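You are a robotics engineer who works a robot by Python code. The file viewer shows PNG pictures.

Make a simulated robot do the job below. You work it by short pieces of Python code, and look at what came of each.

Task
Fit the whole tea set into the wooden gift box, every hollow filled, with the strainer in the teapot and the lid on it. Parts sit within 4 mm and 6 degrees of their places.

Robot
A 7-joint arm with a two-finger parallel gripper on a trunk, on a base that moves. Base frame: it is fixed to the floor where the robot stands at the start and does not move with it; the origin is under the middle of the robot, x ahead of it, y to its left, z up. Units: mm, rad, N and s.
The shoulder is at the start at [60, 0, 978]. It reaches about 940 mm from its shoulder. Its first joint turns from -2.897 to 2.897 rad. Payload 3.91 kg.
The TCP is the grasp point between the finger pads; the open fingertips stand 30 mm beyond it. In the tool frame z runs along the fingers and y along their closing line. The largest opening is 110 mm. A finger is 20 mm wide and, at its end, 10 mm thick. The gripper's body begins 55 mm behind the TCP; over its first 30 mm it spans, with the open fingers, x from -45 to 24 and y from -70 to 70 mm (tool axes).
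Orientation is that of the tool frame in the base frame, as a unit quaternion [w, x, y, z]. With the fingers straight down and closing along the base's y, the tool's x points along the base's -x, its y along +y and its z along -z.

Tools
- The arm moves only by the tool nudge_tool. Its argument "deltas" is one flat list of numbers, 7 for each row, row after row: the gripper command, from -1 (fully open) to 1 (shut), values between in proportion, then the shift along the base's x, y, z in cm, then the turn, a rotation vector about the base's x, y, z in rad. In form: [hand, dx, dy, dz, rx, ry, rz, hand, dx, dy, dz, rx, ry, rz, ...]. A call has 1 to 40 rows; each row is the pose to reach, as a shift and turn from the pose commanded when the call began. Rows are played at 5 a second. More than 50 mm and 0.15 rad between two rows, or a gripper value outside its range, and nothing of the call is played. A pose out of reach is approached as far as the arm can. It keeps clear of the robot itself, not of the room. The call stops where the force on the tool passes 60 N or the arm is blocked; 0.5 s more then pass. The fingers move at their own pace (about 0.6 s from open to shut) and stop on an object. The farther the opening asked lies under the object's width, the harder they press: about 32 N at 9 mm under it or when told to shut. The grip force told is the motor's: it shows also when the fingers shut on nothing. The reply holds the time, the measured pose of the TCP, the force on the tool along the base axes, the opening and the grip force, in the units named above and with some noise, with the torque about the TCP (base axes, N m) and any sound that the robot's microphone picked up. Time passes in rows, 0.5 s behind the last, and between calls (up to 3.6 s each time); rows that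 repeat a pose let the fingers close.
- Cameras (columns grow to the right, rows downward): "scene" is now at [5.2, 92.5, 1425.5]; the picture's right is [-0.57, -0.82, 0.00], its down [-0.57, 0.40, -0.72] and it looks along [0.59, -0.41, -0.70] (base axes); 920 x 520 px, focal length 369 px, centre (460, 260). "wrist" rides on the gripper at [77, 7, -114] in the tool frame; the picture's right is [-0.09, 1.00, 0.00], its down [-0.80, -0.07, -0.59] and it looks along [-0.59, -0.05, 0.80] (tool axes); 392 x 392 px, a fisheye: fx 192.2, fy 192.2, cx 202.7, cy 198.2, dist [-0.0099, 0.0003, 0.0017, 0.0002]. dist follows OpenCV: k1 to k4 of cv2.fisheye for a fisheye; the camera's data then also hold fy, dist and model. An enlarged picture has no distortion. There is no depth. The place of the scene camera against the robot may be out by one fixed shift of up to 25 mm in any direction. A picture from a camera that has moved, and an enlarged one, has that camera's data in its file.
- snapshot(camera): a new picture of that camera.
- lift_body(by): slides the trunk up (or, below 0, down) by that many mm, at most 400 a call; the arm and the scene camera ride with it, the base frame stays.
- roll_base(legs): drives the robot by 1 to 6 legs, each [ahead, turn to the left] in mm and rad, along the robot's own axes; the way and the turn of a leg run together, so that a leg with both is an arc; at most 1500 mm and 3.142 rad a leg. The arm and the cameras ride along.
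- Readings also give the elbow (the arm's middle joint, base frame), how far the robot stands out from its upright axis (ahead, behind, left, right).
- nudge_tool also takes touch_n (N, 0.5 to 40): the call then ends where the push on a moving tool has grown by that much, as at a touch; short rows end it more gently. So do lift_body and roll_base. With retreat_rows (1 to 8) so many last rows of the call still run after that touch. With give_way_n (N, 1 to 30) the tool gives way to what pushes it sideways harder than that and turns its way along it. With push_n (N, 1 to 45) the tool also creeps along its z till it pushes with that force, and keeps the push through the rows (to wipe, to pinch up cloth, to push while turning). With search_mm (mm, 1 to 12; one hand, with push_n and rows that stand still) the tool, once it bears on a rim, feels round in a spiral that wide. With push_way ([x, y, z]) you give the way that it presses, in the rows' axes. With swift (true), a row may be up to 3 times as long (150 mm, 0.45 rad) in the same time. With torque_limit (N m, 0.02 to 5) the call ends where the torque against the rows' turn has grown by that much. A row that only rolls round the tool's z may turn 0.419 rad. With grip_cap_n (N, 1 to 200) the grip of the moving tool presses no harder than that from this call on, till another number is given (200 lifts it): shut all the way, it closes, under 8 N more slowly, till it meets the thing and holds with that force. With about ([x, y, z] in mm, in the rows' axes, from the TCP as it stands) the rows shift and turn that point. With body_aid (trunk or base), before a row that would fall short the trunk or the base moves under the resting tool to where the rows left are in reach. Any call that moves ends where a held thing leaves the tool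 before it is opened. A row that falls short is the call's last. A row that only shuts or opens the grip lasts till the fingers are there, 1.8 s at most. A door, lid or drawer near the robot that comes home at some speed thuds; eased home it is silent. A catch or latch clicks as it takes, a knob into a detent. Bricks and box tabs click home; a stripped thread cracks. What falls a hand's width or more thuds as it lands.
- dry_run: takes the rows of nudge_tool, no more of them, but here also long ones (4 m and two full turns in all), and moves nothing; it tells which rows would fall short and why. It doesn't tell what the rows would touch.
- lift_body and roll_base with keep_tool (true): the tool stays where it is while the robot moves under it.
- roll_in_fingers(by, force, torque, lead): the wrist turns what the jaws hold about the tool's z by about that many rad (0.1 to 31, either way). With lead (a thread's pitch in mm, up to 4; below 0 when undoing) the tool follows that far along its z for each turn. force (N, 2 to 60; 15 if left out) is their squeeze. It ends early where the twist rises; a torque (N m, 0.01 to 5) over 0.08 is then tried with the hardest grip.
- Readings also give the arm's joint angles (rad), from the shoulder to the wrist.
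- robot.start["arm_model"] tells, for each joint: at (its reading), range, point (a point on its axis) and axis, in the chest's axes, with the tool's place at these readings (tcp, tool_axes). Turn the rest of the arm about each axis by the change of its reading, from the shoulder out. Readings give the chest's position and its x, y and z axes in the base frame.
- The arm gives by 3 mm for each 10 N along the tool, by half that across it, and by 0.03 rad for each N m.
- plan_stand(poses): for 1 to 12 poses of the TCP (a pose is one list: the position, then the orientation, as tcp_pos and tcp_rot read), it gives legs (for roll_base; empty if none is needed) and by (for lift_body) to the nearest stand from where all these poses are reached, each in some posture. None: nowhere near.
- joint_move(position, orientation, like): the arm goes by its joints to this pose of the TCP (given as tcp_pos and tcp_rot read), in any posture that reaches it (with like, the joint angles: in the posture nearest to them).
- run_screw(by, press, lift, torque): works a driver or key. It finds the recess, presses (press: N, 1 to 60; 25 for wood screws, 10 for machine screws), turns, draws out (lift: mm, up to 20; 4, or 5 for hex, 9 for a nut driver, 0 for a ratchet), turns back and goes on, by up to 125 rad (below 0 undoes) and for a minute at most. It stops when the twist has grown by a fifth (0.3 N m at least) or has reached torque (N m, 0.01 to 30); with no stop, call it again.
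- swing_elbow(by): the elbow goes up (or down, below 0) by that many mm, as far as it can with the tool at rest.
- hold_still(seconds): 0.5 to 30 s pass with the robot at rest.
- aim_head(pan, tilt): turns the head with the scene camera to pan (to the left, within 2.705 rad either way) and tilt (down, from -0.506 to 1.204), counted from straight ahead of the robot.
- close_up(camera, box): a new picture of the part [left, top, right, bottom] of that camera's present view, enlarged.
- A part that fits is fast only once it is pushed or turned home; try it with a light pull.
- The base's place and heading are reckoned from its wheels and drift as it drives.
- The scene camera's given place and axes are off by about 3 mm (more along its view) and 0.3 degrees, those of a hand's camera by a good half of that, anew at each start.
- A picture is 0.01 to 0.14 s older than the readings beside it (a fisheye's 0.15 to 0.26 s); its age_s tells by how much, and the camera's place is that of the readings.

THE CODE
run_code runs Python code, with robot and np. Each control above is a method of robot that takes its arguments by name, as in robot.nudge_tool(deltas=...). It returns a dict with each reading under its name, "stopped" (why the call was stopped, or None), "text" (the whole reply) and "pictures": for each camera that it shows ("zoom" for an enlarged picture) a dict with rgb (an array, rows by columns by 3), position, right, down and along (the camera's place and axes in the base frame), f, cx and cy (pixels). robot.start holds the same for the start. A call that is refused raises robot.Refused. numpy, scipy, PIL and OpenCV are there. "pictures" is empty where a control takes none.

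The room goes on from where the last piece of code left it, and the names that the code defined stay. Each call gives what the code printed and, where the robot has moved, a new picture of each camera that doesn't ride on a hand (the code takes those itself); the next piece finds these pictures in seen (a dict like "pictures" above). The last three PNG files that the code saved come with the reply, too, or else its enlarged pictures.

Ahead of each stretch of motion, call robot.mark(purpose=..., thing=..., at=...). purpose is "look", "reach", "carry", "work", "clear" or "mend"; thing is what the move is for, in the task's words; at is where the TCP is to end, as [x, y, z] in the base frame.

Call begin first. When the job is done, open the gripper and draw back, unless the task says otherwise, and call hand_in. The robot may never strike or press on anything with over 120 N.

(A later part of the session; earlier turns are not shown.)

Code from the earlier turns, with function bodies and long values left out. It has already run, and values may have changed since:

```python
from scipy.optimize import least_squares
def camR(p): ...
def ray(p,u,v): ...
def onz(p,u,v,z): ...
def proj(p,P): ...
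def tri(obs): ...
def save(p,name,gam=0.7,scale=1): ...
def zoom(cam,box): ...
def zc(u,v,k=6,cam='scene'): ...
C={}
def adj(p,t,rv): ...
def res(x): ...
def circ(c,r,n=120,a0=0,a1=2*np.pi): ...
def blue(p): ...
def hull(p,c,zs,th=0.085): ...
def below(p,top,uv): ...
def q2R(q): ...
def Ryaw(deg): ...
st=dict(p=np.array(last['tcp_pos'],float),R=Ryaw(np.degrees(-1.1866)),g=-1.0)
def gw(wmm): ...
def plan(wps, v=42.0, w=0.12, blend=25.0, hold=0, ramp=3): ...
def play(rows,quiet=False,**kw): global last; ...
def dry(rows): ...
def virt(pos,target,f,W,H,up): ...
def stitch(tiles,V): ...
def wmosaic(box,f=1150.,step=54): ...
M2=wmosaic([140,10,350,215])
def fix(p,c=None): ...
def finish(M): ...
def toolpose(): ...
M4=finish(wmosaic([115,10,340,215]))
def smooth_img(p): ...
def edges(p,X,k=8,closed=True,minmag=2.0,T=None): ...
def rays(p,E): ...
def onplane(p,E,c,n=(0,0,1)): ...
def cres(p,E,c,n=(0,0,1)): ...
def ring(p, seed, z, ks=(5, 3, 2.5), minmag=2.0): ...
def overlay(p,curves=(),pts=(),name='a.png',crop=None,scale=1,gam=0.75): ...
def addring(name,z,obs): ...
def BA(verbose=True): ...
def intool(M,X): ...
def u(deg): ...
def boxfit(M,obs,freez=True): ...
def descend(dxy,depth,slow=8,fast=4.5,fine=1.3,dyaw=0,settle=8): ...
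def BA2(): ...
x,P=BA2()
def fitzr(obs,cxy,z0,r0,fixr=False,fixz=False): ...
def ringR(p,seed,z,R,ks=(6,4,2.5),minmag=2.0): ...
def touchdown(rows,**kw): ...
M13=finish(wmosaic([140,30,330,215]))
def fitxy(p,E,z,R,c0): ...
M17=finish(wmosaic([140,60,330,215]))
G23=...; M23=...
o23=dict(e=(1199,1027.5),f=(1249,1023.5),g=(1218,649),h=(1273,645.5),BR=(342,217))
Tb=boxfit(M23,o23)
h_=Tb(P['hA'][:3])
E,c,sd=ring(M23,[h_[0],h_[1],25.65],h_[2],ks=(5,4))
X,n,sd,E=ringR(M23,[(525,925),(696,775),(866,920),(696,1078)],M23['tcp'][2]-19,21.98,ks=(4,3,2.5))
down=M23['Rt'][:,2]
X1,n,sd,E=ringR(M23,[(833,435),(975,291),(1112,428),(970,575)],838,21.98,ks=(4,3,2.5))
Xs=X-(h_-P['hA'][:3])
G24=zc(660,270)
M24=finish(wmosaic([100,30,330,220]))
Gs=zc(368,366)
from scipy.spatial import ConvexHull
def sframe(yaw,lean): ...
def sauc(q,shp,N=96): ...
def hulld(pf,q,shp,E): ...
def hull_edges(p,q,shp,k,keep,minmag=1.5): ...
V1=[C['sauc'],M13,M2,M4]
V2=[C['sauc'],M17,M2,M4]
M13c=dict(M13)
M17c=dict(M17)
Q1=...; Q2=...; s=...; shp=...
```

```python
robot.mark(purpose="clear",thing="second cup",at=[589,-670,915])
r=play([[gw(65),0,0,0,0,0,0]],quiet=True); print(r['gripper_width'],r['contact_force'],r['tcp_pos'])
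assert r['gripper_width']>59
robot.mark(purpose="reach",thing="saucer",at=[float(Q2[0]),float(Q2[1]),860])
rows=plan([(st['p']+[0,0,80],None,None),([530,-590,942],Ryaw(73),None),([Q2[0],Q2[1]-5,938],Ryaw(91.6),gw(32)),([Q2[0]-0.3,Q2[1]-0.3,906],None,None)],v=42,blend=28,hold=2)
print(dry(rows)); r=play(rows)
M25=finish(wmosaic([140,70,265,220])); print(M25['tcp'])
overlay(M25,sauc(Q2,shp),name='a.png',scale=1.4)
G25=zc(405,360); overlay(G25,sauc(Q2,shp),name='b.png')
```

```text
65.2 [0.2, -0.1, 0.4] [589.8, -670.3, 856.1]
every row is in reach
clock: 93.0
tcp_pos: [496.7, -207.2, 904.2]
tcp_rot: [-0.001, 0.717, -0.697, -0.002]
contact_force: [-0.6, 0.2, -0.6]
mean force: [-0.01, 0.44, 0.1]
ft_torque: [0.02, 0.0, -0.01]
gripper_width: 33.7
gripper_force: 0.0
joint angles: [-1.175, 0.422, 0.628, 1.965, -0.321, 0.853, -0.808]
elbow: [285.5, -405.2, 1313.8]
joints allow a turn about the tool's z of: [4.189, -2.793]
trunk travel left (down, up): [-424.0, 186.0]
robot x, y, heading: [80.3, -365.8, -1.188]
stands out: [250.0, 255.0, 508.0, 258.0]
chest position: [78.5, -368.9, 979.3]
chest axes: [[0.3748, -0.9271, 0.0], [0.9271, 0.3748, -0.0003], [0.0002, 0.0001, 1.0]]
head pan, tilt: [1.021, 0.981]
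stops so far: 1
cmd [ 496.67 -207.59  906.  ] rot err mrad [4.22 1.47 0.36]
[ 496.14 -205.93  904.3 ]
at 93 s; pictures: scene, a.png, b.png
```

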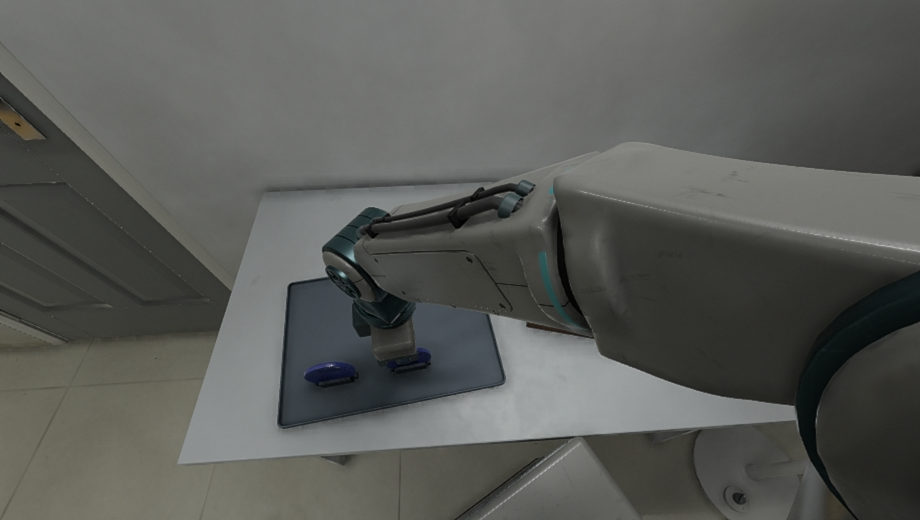

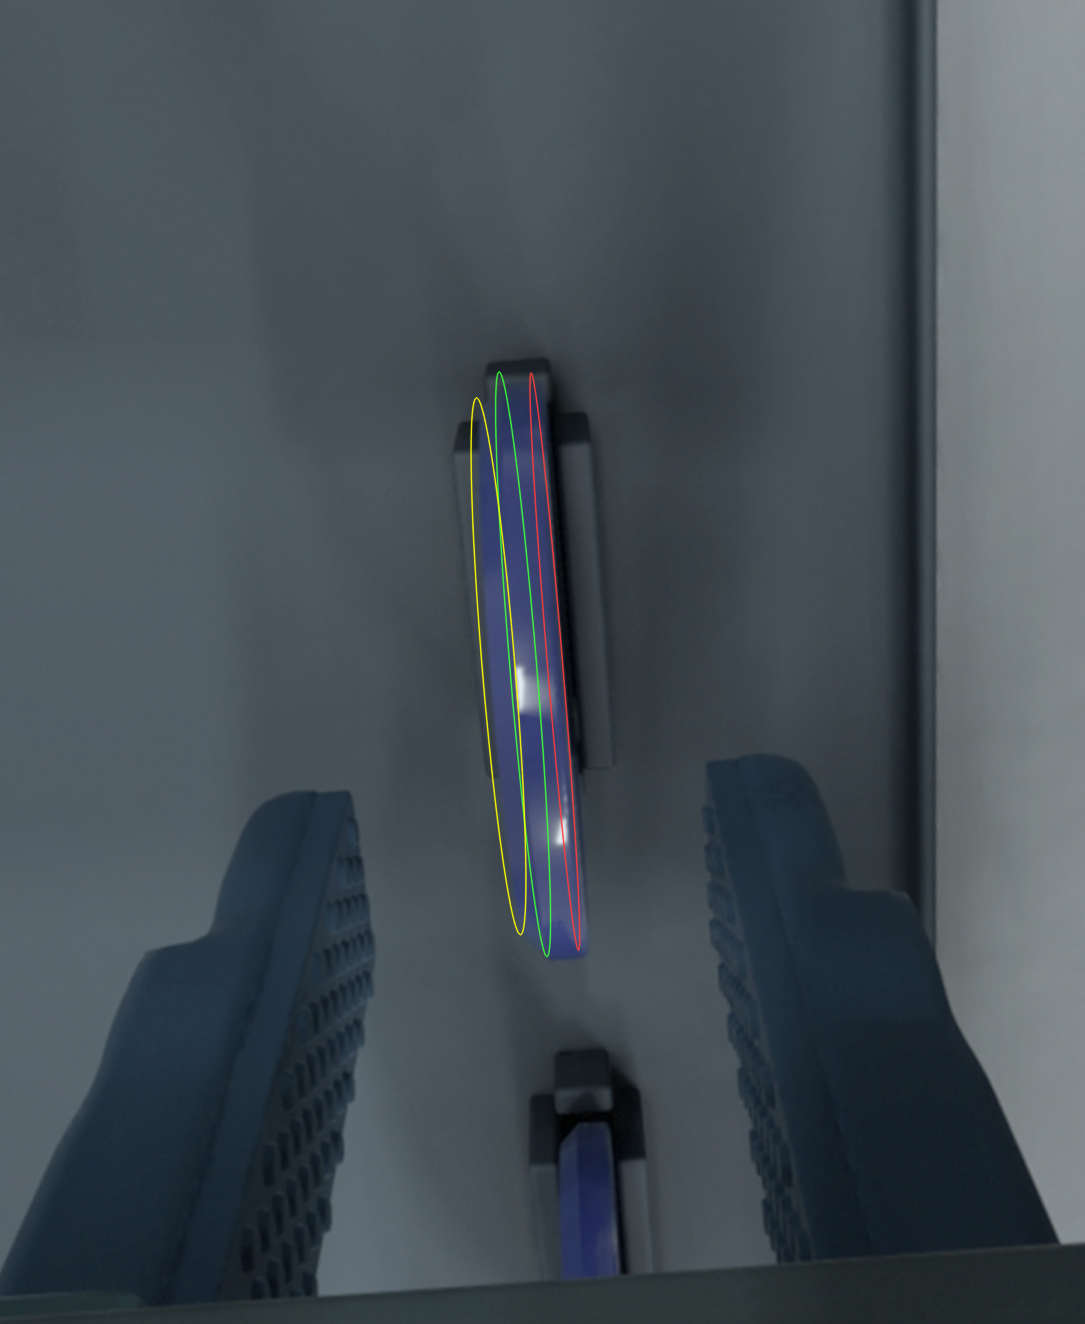

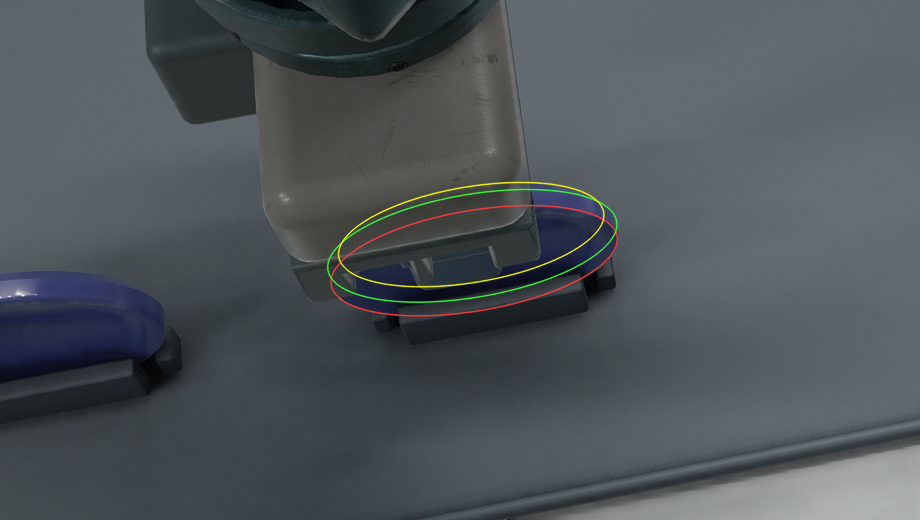

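```python
rows=plan([(st['p']+[0,-1.0,-45],None,None)],v=18,ramp=2,hold=1)
e=rows[-1].copy(); e[0]=1
r=play(np.vstack([rows,e,e,e]),grip_cap_n=26)
M26=finish(wmosaic([150,80,255,220])); print(M26['tcp'])
overlay(M26,sauc(Q2,shp),name='a.png',scale=1.4)
```

```text
clock: 95.5
tcp_pos: [496.4, -210.1, 862.0]
tcp_rot: [-0.001, 0.717, -0.697, -0.002]
contact_force: [0.0, 0.6, 0.1]
mean force: [0.13, 0.05, 0.46]
ft_torque: [0.04, 0.0, -0.02]
gripper_width: 7.6
gripper_force: 26.2
joint angles: [-1.211, 0.496, 0.585, 2.005, -0.389, 0.75, -0.754]
elbow: [309.9, -397.9, 1297.4]
joints allow a turn about the tool's z of: [3.491, -2.793]
trunk travel left (down, up): [-424.0, 186.0]
robot x, y, heading: [80.3, -365.8, -1.188]
stands out: [250.0, 255.0, 507.0, 258.0]
chest position: [78.5, -368.9, 979.2]
chest axes: [[0.3749, -0.9271, 0.0001], [0.9271, 0.3749, -0.0002], [0.0002, 0.0002, 1.0]]
head pan, tilt: [1.021, 0.981]
stops so far: 1
cmd [ 496.67 -208.59  861.  ] rot err mrad [4.22 1.47 0.36]
[ 496.59 -206.59  861.27]
at 96 s; pictures: scene, a.png
```

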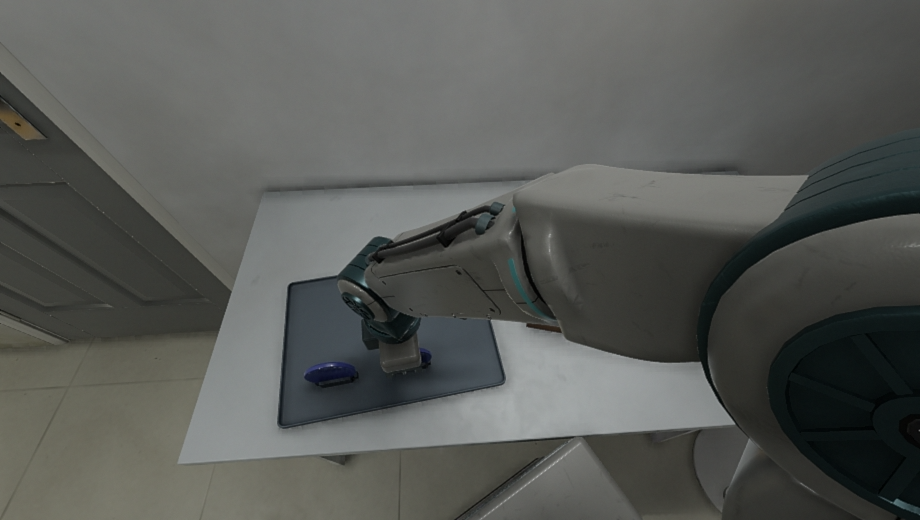

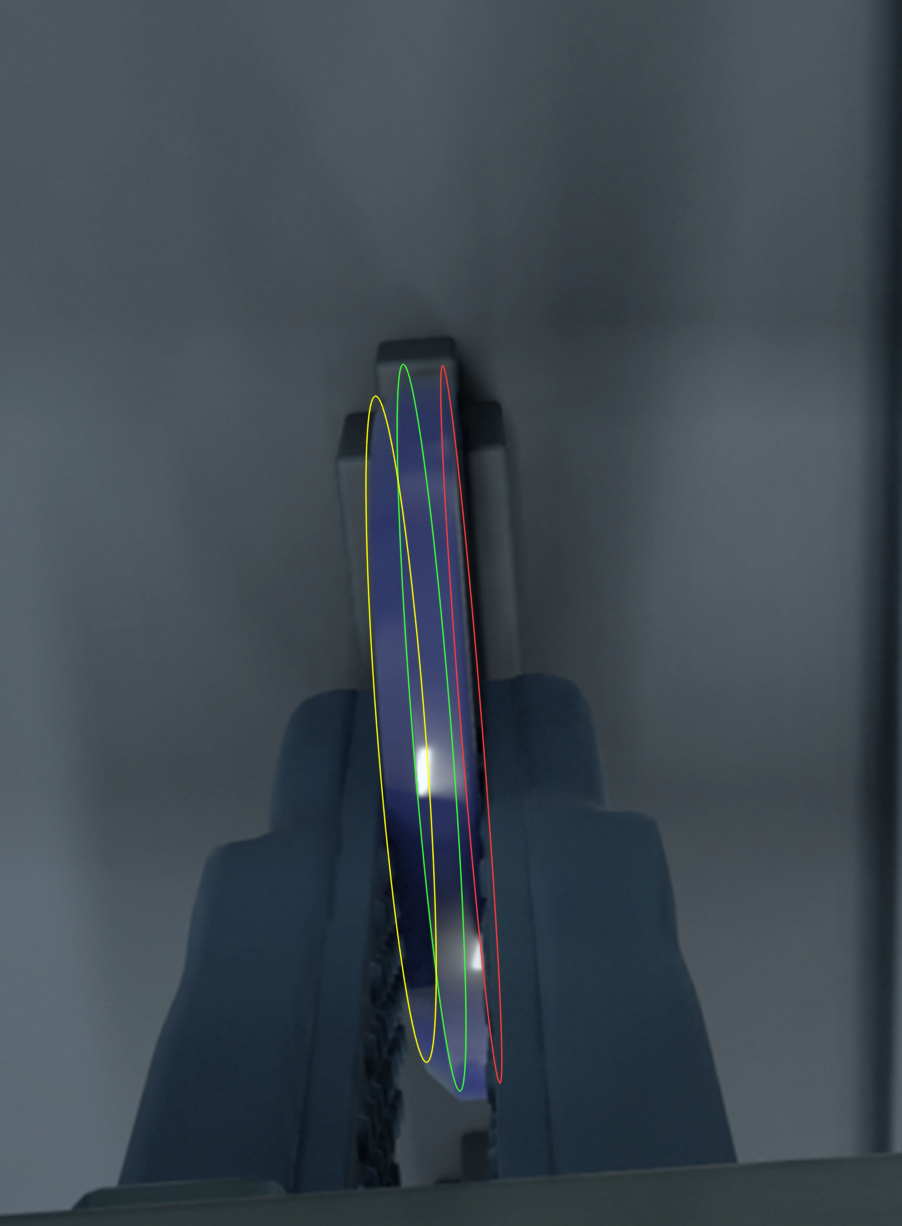

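```python
S2c=np.mean([P[k] for k in 'efgh'],0); S1c=np.mean([P[k] for k in 'abcd'],0); print(S1c,S2c)
tg=np.r_[S2c[:2],0]-1.5*u(69.5)+[-0.4,0,0]
robot.mark(purpose="carry",thing="saucer",at=[float(tg[0]),float(tg[1]),869])
rows=plan([(st['p']+[0,0,76],None,None),(tg+[0,0,937],Ryaw(69.5),None),(tg+[0,0,908],None,None)],v=36,blend=32,hold=3)
r=play(rows)
M27=finish(wmosaic([100,50,290,220])); print(M27['tcp']); save(M27,'a.png',gam=0.7,scale=1.25)
G27=zc(650,305); save(G27,'b.png')
```

```text
[ 545.8  -503.93  821.87] [ 505.59 -611.32  821.87]
clock: 99.4
tcp_pos: [505.3, -612.6, 907.3]
tcp_rot: [-0.003, -0.571, 0.821, 0.0]
contact_force: [-0.6, -0.1, -0.8]
mean force: [0.18, -0.28, -0.59]
ft_torque: [0.01, -0.03, 0.01]
gripper_width: 7.3
gripper_force: 26.6
joint angles: [-0.421, 0.367, 0.396, 1.977, -0.195, 0.833, -1.477]
elbow: [234.7, -532.3, 1323.8]
joints allow a turn about the tool's z of: [5.585, -2.269]
trunk travel left (down, up): [-424.0, 186.0]
robot x, y, heading: [80.3, -365.8, -1.188]
stands out: [463.0, 255.0, 364.0, 258.0]
chest position: [78.5, -369.0, 979.3]
chest axes: [[0.3748, -0.9271, -0.0001], [0.9271, 0.3748, -0.0003], [0.0003, 0.0, 1.0]]
head pan, tilt: [1.021, 0.981]
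stops so far: 1
cmd [ 504.66 -612.73  908.  ] rot err mrad [-3.42  4.93  2.39]
[ 505.58 -613.18  906.98]
at 99 s; pictures: scene, a.png, b.png
```

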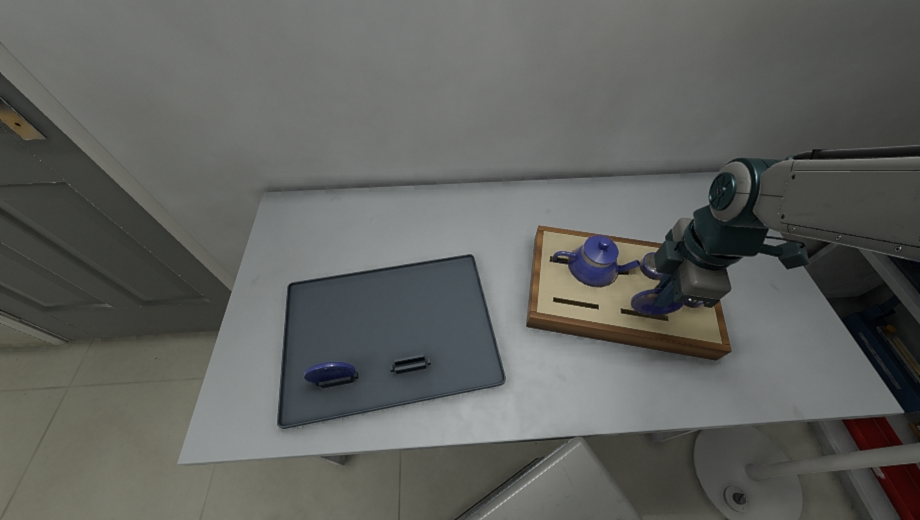

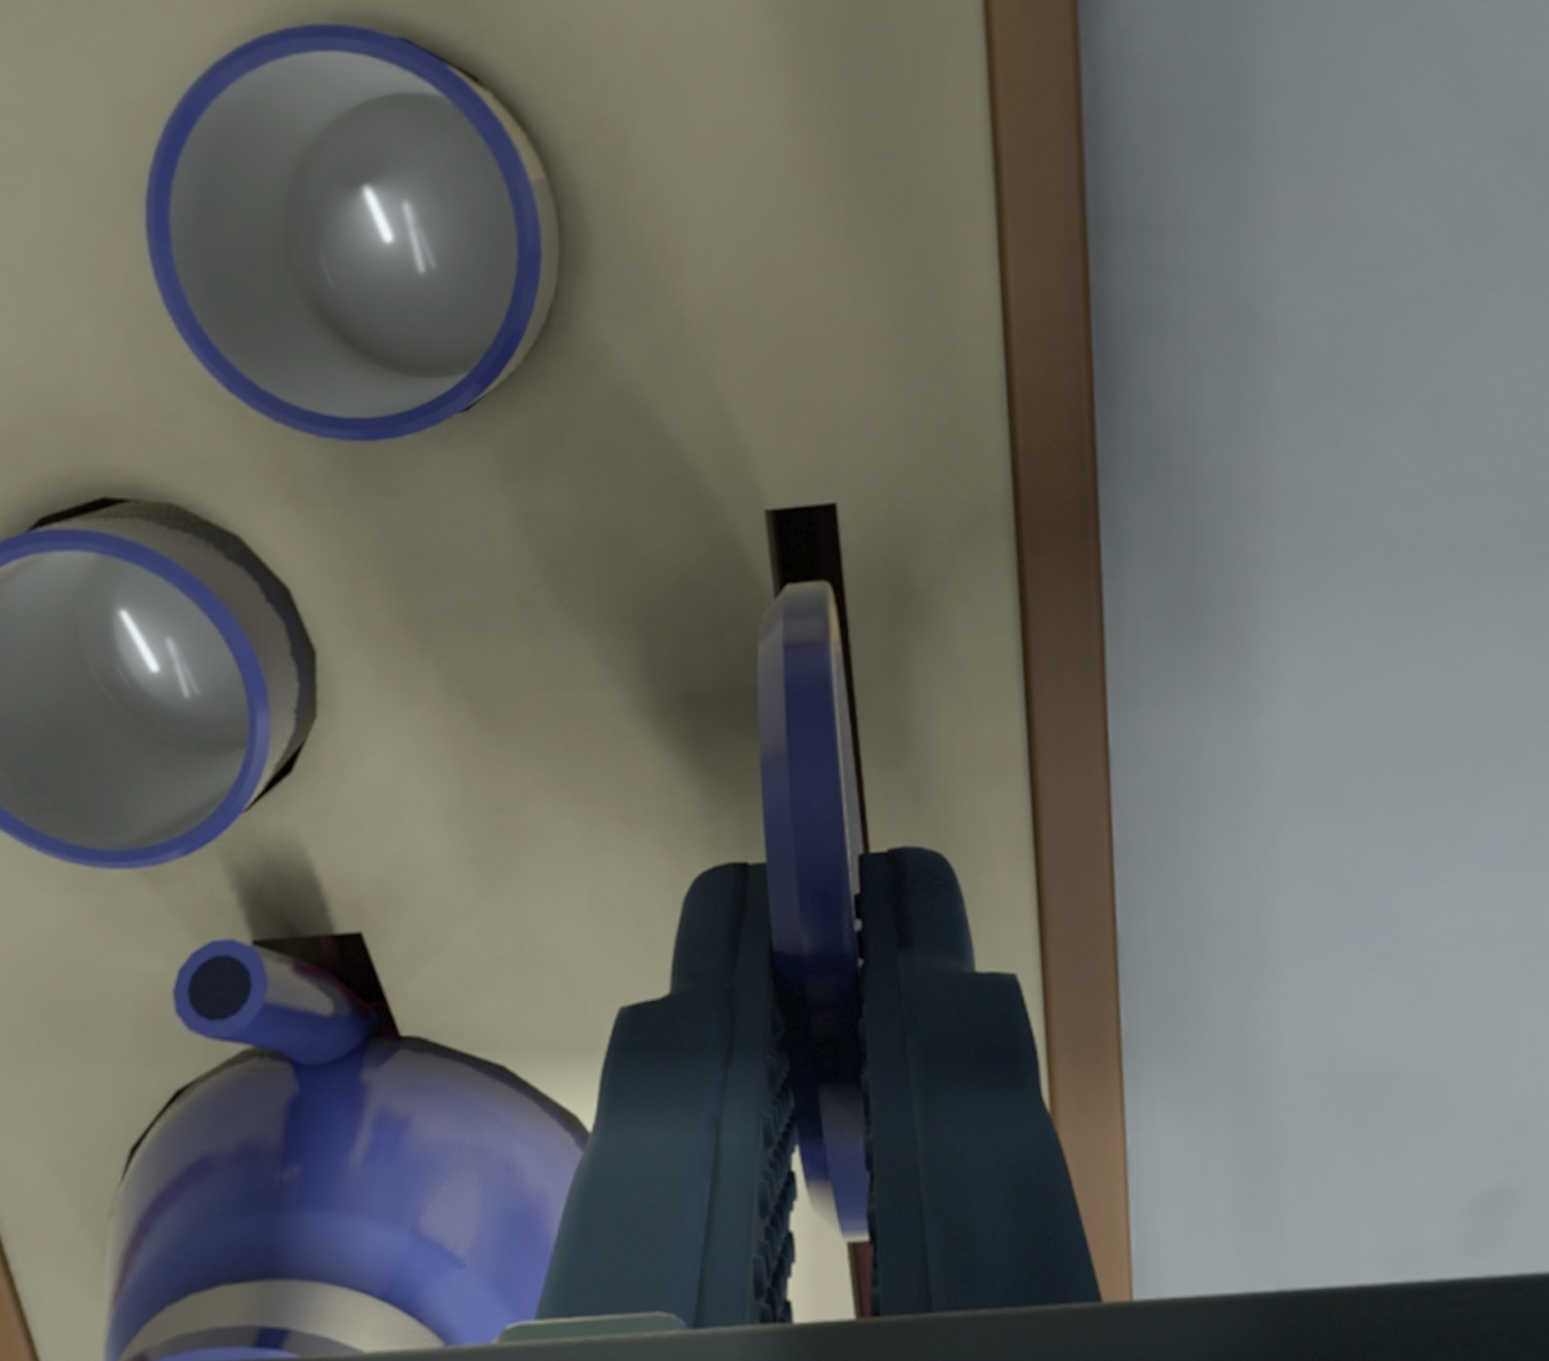

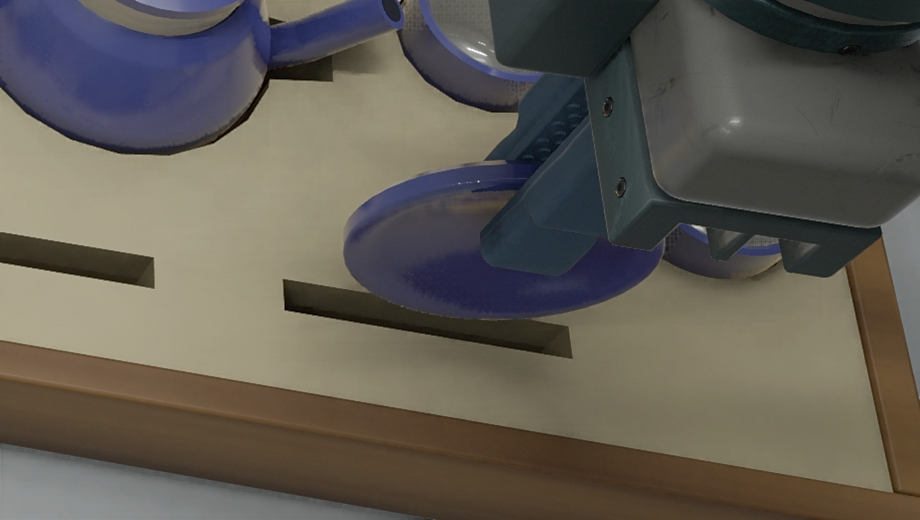

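```python
def register(M,obs,rings=(),freez=True):
    ks=list(obs); X=np.array([P[k][:3] for k in ks]); uv=np.array([obs[k] for k in ks],float)
    def mk(q):
        N=adj(M,q[:3],[0,0,q[3]/1000])
        return N
    def f(q):
        pf=fix(mk(q)); o=[(proj(pf,X)-uv).ravel(),[q[2]*(0.2 if freez else 100),q[3]/4]]
        for E,c in rings: o.append(cres(pf,E,c)/0.15*np.sqrt(6/len(E)))
        return np.concatenate(o)
    s=least_squares(f,np.zeros(4)); print('view shift',s.x,'res',s.fun[:2*len(ks)]); return mk(s.x)
cupB=np.r_[P['hB'][:3]+[-1.77,1.02,15.9],21.98]
E,c,sd=ring(M27,np.array([(169,215),(330,51),(518,255),(360,418)])/1.25,837.5)
M27r=register(M27,{k:np.array(v)/1.25 for k,v in dict(g=(764.5,510),h=(836.5,503),sp4=(361,933)).items()},[(E,cupB)])
G27r=register(G27,dict(c=(154,257),d=(154.5,288),e=(282.5,279),f=(284,310),g=(569,326),h=(572.5,359),sp4=(333,81)),freez=False)
Ew=np.array([(790,582),(825,581),(760,630),(758,690),(762,790),(767,860),(838,610),(850,720),(860,830),(845,1242),(865,1241),(810,1195)])/1.25
Es=np.array([(344,245),(352,215),(380,190),(430,168),(475,160),(360,283),(400,303),(450,316),(500,319),(550,317),(600,304),(640,283),(662,258)],float)
def fitsauc(Mr,Gr,Ew,Es,Sc,vmax):
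    q=np.r_[Sc[:2],868,-20.5,0]; a=u(69.5); n=u(-20.5)
    for it in range(3):
        s=least_squares(lambda q:np.r_[hulld(fix(Mr),q,shp,Ew)*np.sqrt(12/len(Ew)),hulld(fix(Gr),q,shp,Es)*np.sqrt(12/len(Es))],q,loss='soft_l1'); q=s.x
        print(q,'along',round((q[:3]-Sc)@a,2),'across',round((q[:3]-Sc)@n,2),'dyaw',round(q[3]+20.5,2),'rms',round(float(np.sqrt((s.fun**2).sum()/24)),2))
        e1=hull_edges(Mr,q,shp,3,lambda X:X[:,2]>0); e2=hull_edges(Gr,q,shp,3,lambda X:(X[:,2]<q[2]-5)|((X-q[:3])@a>15))
        if it==0: Ew0=Ew[Ew[:,1]>vmax]
        Ew=np.vstack([e1[e1[:,1]<vmax]]+[Ew0]*6); Es=e2
    return q
q=fitsauc(M27r,G27r,Ew,Es,S2c,675)
sl=np.array([P[k] for k in 'efhg'])
overlay(M27r,sauc(q,shp)+[sl],name='a.png',crop=[540,380,780,1060],scale=2)
overlay(G27r,sauc(q,shp)+[sl],name='b.png',crop=[260,130,700,380],scale=2.5)
```

```text
view shift [0.08 1.3  1.25 0.07] res [ 0.53  0.03 -0.51  0.55  0.42 -0.42]
view shift [-0.15  0.02 -0.    0.16] res [ 0.2  -0.16 -0.    0.04  0.61 -0.35  0.29  0.23 -0.7   0.28 -0.4  -0.46  0.02  0.58]
[ 505.64 -611.78  868.88  -20.25   -0.65] along -0.42 across 0.2 dyaw 0.25 rms 1.65
[ 505.53 -611.6   868.77  -20.     -0.84] along -0.28 across 0.04 dyaw 0.5 rms 1.14
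[ 505.52 -611.58  868.76  -19.99   -0.87] along -0.27 across 0.02 dyaw 0.51 rms 1.17
at 99 s; pictures: a.png, b.png
```

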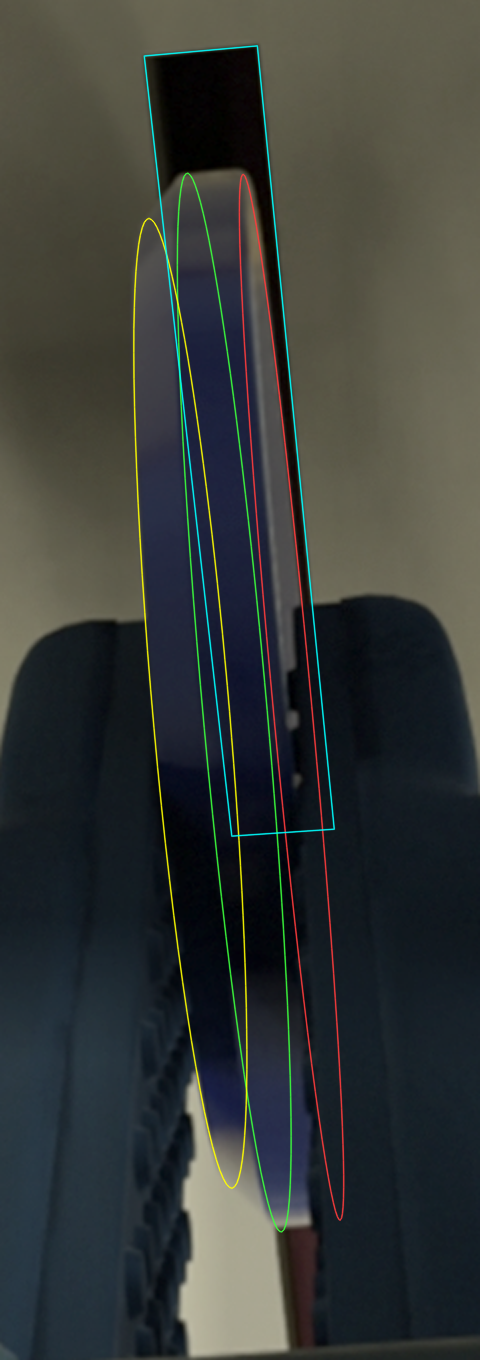

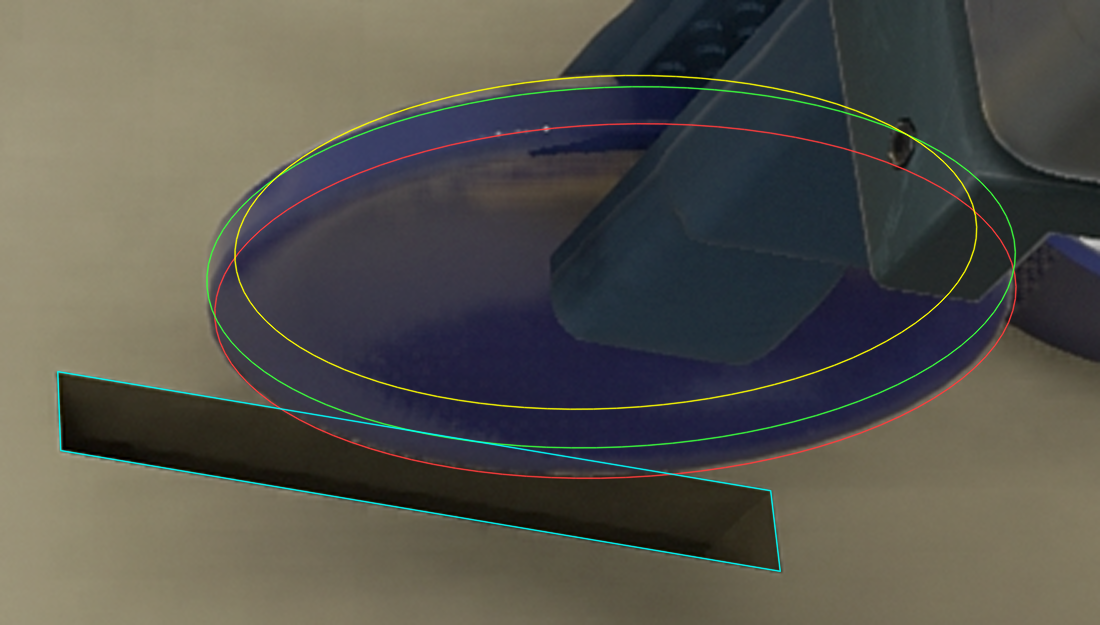

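```python
d=0.25*u(-20.5)+0.2*u(69.5)
r=touchdown(descend(d[:2],42.5,slow=9,fast=3.4,fine=1.5,settle=5,dyaw=-0.25),touch_n=4)
G28=zc(650,305); save(G28,'b.png')
M28=finish(wmosaic([100,50,290,220])); save(M28,'a.png')
```

```text
clock: 103.1
tcp_pos: [504.3, -613.3, 869.3]
tcp_rot: [-0.001, -0.569, 0.823, -0.003]
contact_force: [-0.5, 0.4, 0.3]
ft_torque: [0.03, -0.02, 0.01]
gripper_width: 7.3
gripper_force: 26.5
joint angles: [-0.468, 0.428, 0.344, 2.014, -0.215, 0.731, -1.452]
elbow: [250.5, -538.1, 1308.8]
joints allow a turn about the tool's z of: [5.585, -2.269]
trunk travel left (down, up): [-424.0, 186.0]
robot x, y, heading: [80.3, -365.8, -1.188]
stands out: [462.0, 255.0, 364.0, 258.0]
chest position: [78.4, -369.0, 979.2]
chest axes: [[0.3748, -0.9271, 0.0], [0.9271, 0.3748, -0.0002], [0.0002, 0.0001, 1.0]]
head pan, tilt: [1.021, 0.981]
stops so far: 1
stopped in row 16: the force on the tool changed by as much as was asked; the commanded pose now lies on the row's line, as far along as the tool got
cmd [ 504.3 -613.3  869.3] rot err mrad [0. 0. 0.]
rows 16 went down 38.700000000000045
at 103 s; pictures: scene, b.png, a.png
```

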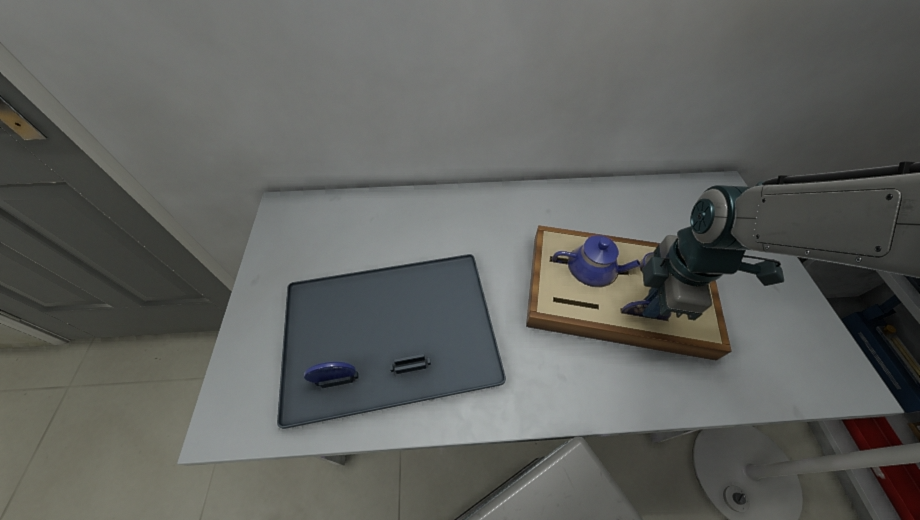

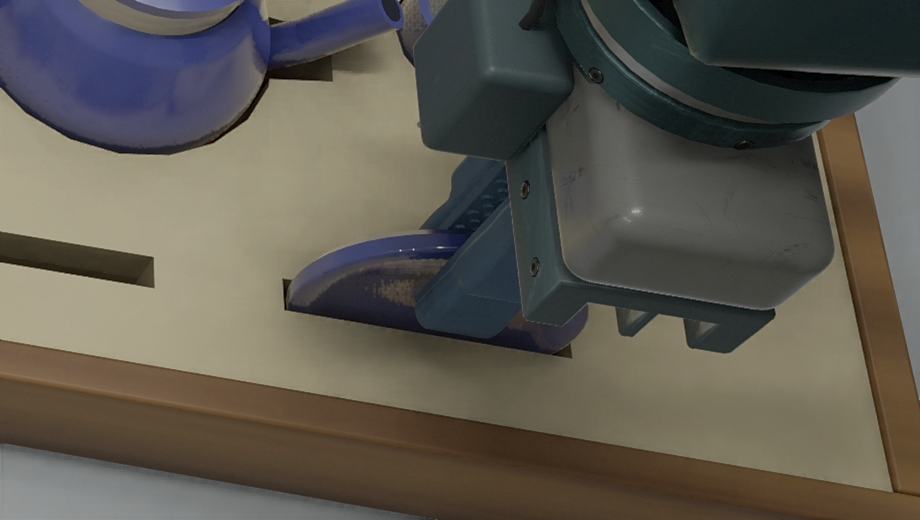

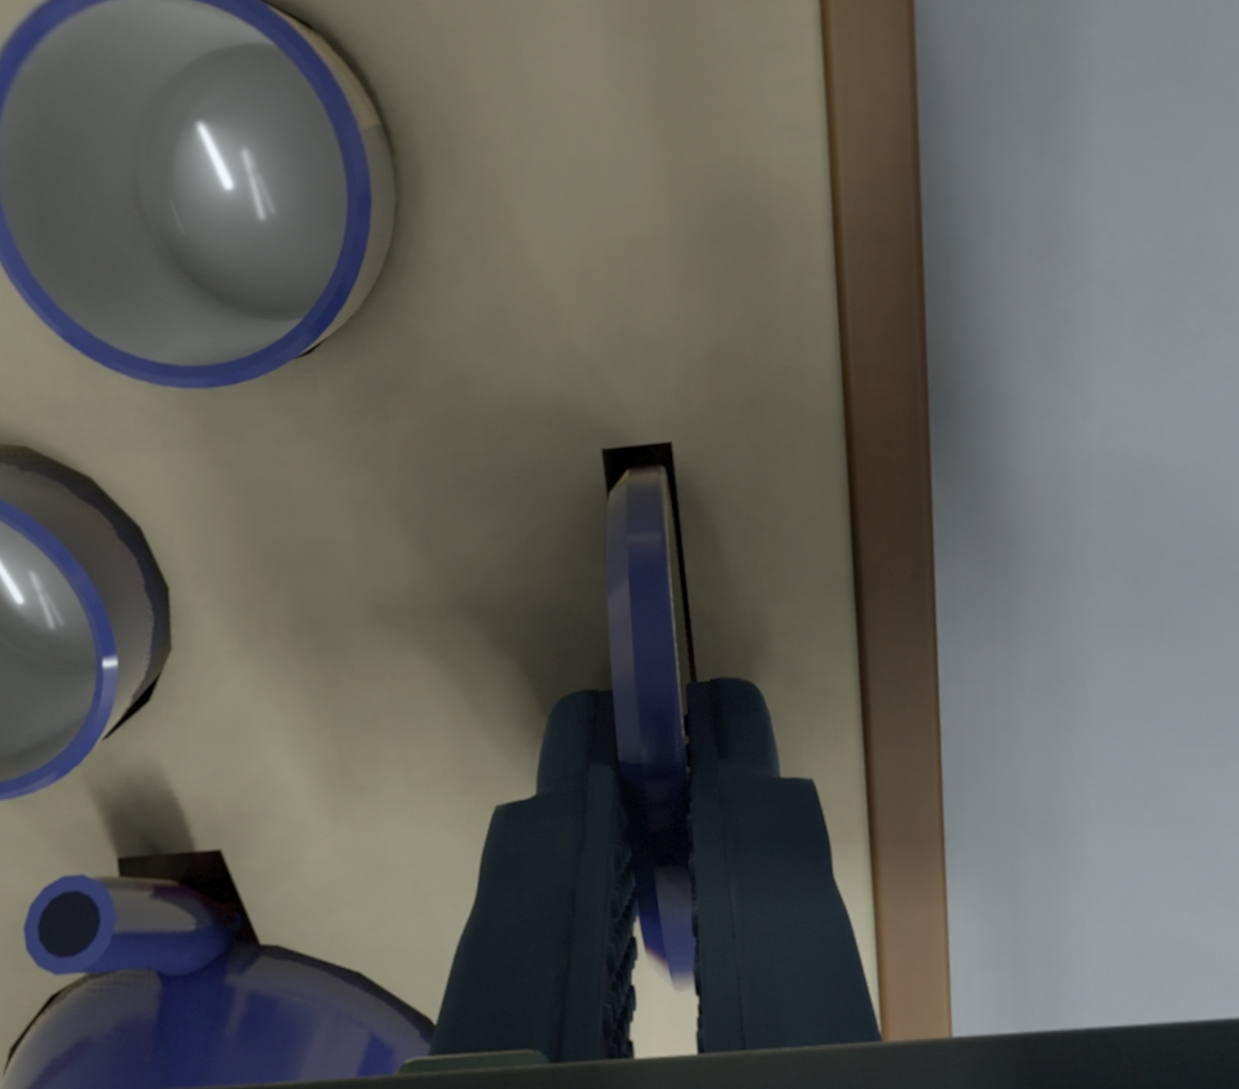

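```python
robot.mark(purpose="clear",thing="saucer",at=[505,-612,915])
r=play([[gw(32),0,0,0,0,0,0]],quiet=True); print(r['gripper_width'],r['contact_force'],r['tcp_pos'])
assert r['gripper_width']>24
robot.mark(purpose="reach",thing="second saucer",at=[float(Q1[0]),float(Q1[1]),861])
rows=plan([(st['p']+[0,0,66],None,None),([Q1[0],Q1[1]-5,935],Ryaw(91.6),None),([Q1[0]-0.3,Q1[1]-0.8,906],None,None)],v=42,blend=28,hold=2)
print(dry(rows)); r=play(rows)
M29=finish(wmosaic([140,70,265,220])); print(M29['tcp'])
overlay(M29,sauc(Q1,shp),name='a.png',scale=1.4)
G29=zc(335,370); overlay(G29,sauc(Q1,shp),name='b.png')
Gq=zc(660,305); save(Gq,'c.png')
```

```text
32.3 [-0.4, 0.5, -0.4] [504.3, -612.2, 870.5]
every row is in reach
clock: 108.0
tcp_pos: [494.4, -88.2, 904.8]
tcp_rot: [0.001, 0.716, -0.698, 0.0]
contact_force: [0.0, -0.6, 0.1]
mean force: [0.19, 0.19, -0.27]
ft_torque: [-0.01, -0.02, -0.01]
gripper_width: 32.3
gripper_force: 0.0
joint angles: [-1.438, 0.585, 0.628, 1.719, -0.405, 0.972, -0.56]
elbow: [325.5, -346.9, 1277.5]
joints allow a turn about the tool's z of: [2.793, -2.967]
trunk travel left (down, up): [-424.0, 186.0]
robot x, y, heading: [80.3, -365.8, -1.188]
stands out: [250.0, 255.0, 552.0, 258.0]
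chest position: [78.4, -368.9, 979.0]
chest axes: [[0.3748, -0.9271, 0.0], [0.9271, 0.3748, -0.0002], [0.0002, 0.0001, 1.0]]
head pan, tilt: [1.021, 0.981]
stops so far: 1
cmd [493.76 -88.28 906.  ] rot err mrad [-1.43  1.39 -2.47]
[495.8  -87.04 903.64]
at 108 s; pictures: scene, a.png, b.png, c.png
```

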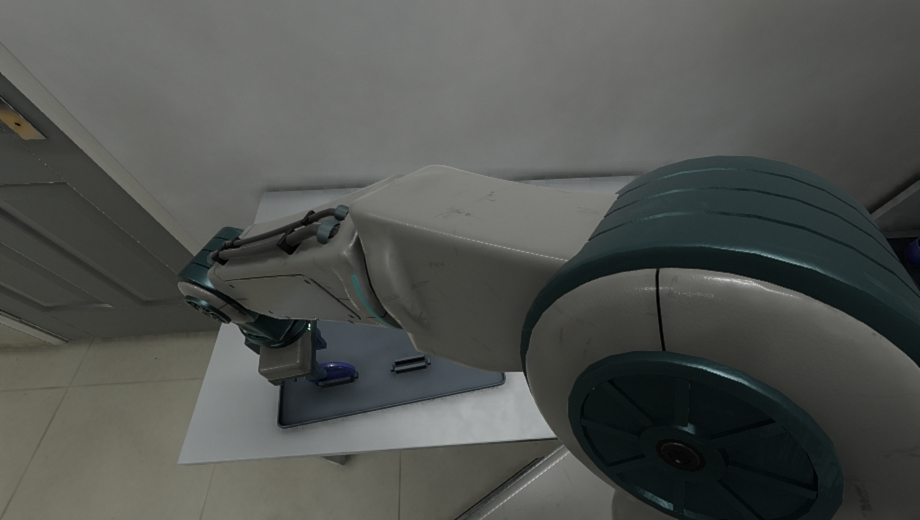

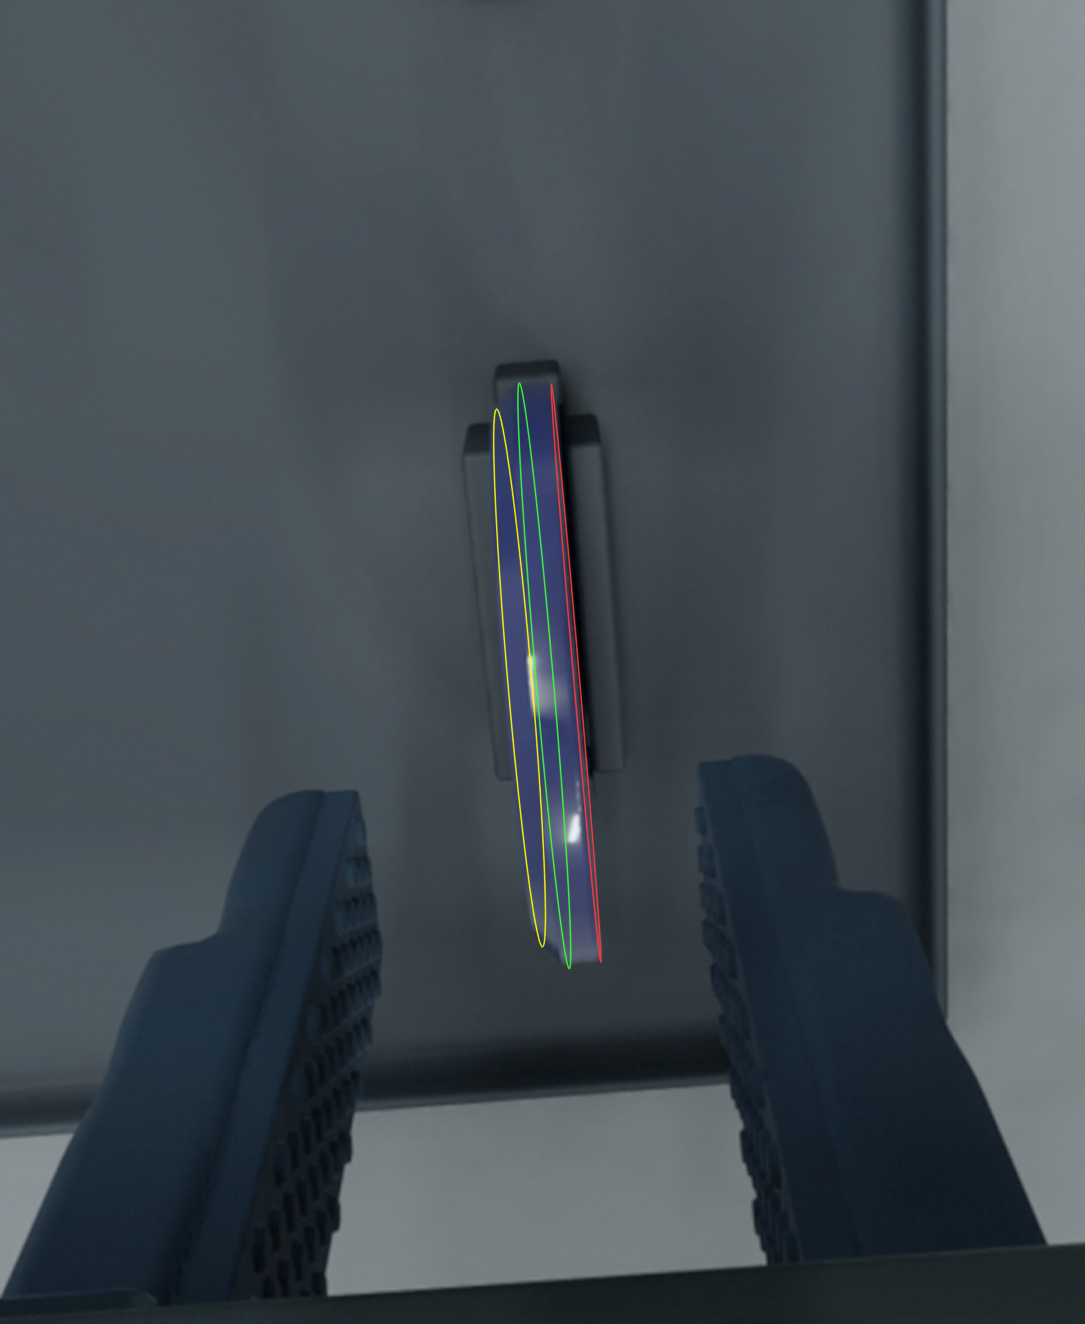

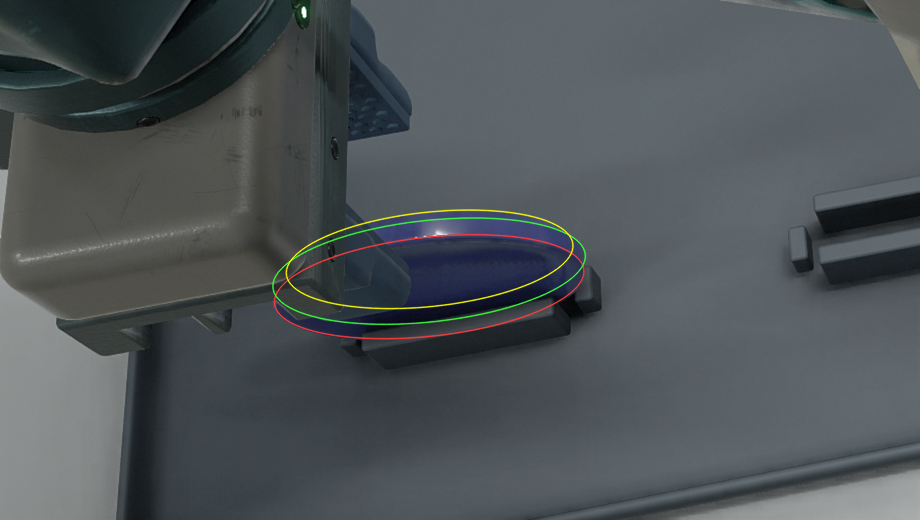

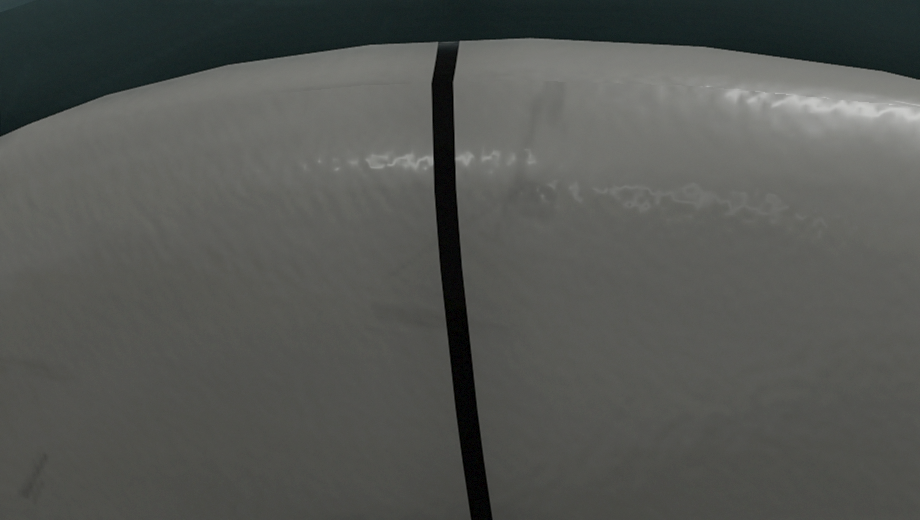

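```python
rows=plan([(st['p']+[-1.1,-0.3,-45],None,None)],v=18,ramp=2,hold=1)
e=rows[-1].copy(); e[0]=1
r=play(np.vstack([rows,e,e,e]),grip_cap_n=26)
M30=finish(wmosaic([150,80,255,220])); print(M30['tcp']); overlay(M30,sauc(Q1,shp),name='c.png')
if 6<r['gripper_width']<9 and r['gripper_force']>15 and np.linalg.norm(r['contact_force'])<8:
    tg=np.r_[S1c[:2],0]-1.2*u(69.5)+[-0.3,0,0]
    robot.mark(purpose="carry",thing="second saucer",at=[float(tg[0]),float(tg[1]),869])
    rows=plan([(st['p']+[0,0,76],None,None),(tg+[0,0,937],Ryaw(69.3),None),(tg+[0,0,908],None,None)],v=36,blend=32,hold=3)
    r=play(rows)
    M31=finish(wmosaic([100,20,290,220])); print(M31['tcp']); save(M31,'a.png',gam=0.7)
    G31=zc(590,295); save(G31,'b.png')
```

```text
clock: 110.4
tcp_pos: [493.4, -87.8, 860.0]
tcp_rot: [0.002, 0.716, -0.698, -0.001]
contact_force: [0.0, -0.1, 0.6]
mean force: [-0.13, -0.31, 0.54]
ft_torque: [-0.02, 0.04, 0.02]
gripper_width: 7.4
gripper_force: 26.9
joint angles: [-1.461, 0.648, 0.593, 1.758, -0.452, 0.881, -0.525]
elbow: [339.0, -335.2, 1264.0]
joints allow a turn about the tool's z of: [2.443, -2.967]
trunk travel left (down, up): [-424.0, 186.0]
robot x, y, heading: [80.3, -365.8, -1.188]
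stands out: [250.0, 255.0, 551.0, 258.0]
chest position: [78.5, -368.9, 979.0]
chest axes: [[0.3748, -0.9271, 0.0], [0.9271, 0.3748, -0.0002], [0.0002, 0.0001, 1.0]]
head pan, tilt: [1.021, 0.981]
stops so far: 1
cmd [492.66 -88.58 861.  ] rot err mrad [-1.47  4.22 -2.47]
[494.32 -87.15 860.32]
clock: 114.5
tcp_pos: [544.6, -506.0, 908.7]
tcp_rot: [0.0, -0.568, 0.823, 0.002]
contact_force: [0.4, -1.0, -1.0]
mean force: [-0.21, 0.1, -0.4]
ft_torque: [-0.02, 0.01, 0.0]
gripper_width: 7.4
gripper_force: 26.8
joint angles: [-0.611, 0.393, 0.482, 1.955, -0.237, 0.852, -1.178]
elbow: [260.4, -503.5, 1315.3]
joints allow a turn about the tool's z of: [5.411, -2.618]
trunk travel left (down, up): [-424.0, 186.0]
robot x, y, heading: [80.3, -365.8, -1.188]
stands out: [379.0, 255.0, 439.0, 258.0]
chest position: [78.5, -369.0, 979.0]
chest axes: [[0.3748, -0.9271, -0.0001], [0.9271, 0.3748, -0.0003], [0.0003, 0.0, 1.0]]
head pan, tilt: [1.021, 0.981]
stops so far: 1
cmd [ 545.08 -505.06  908.  ] rot err mrad [ 3.29  2.27 -1.33]
[ 546.84 -503.95  907.25]
at 115 s; pictures: scene, c.png, a.png, b.png
```

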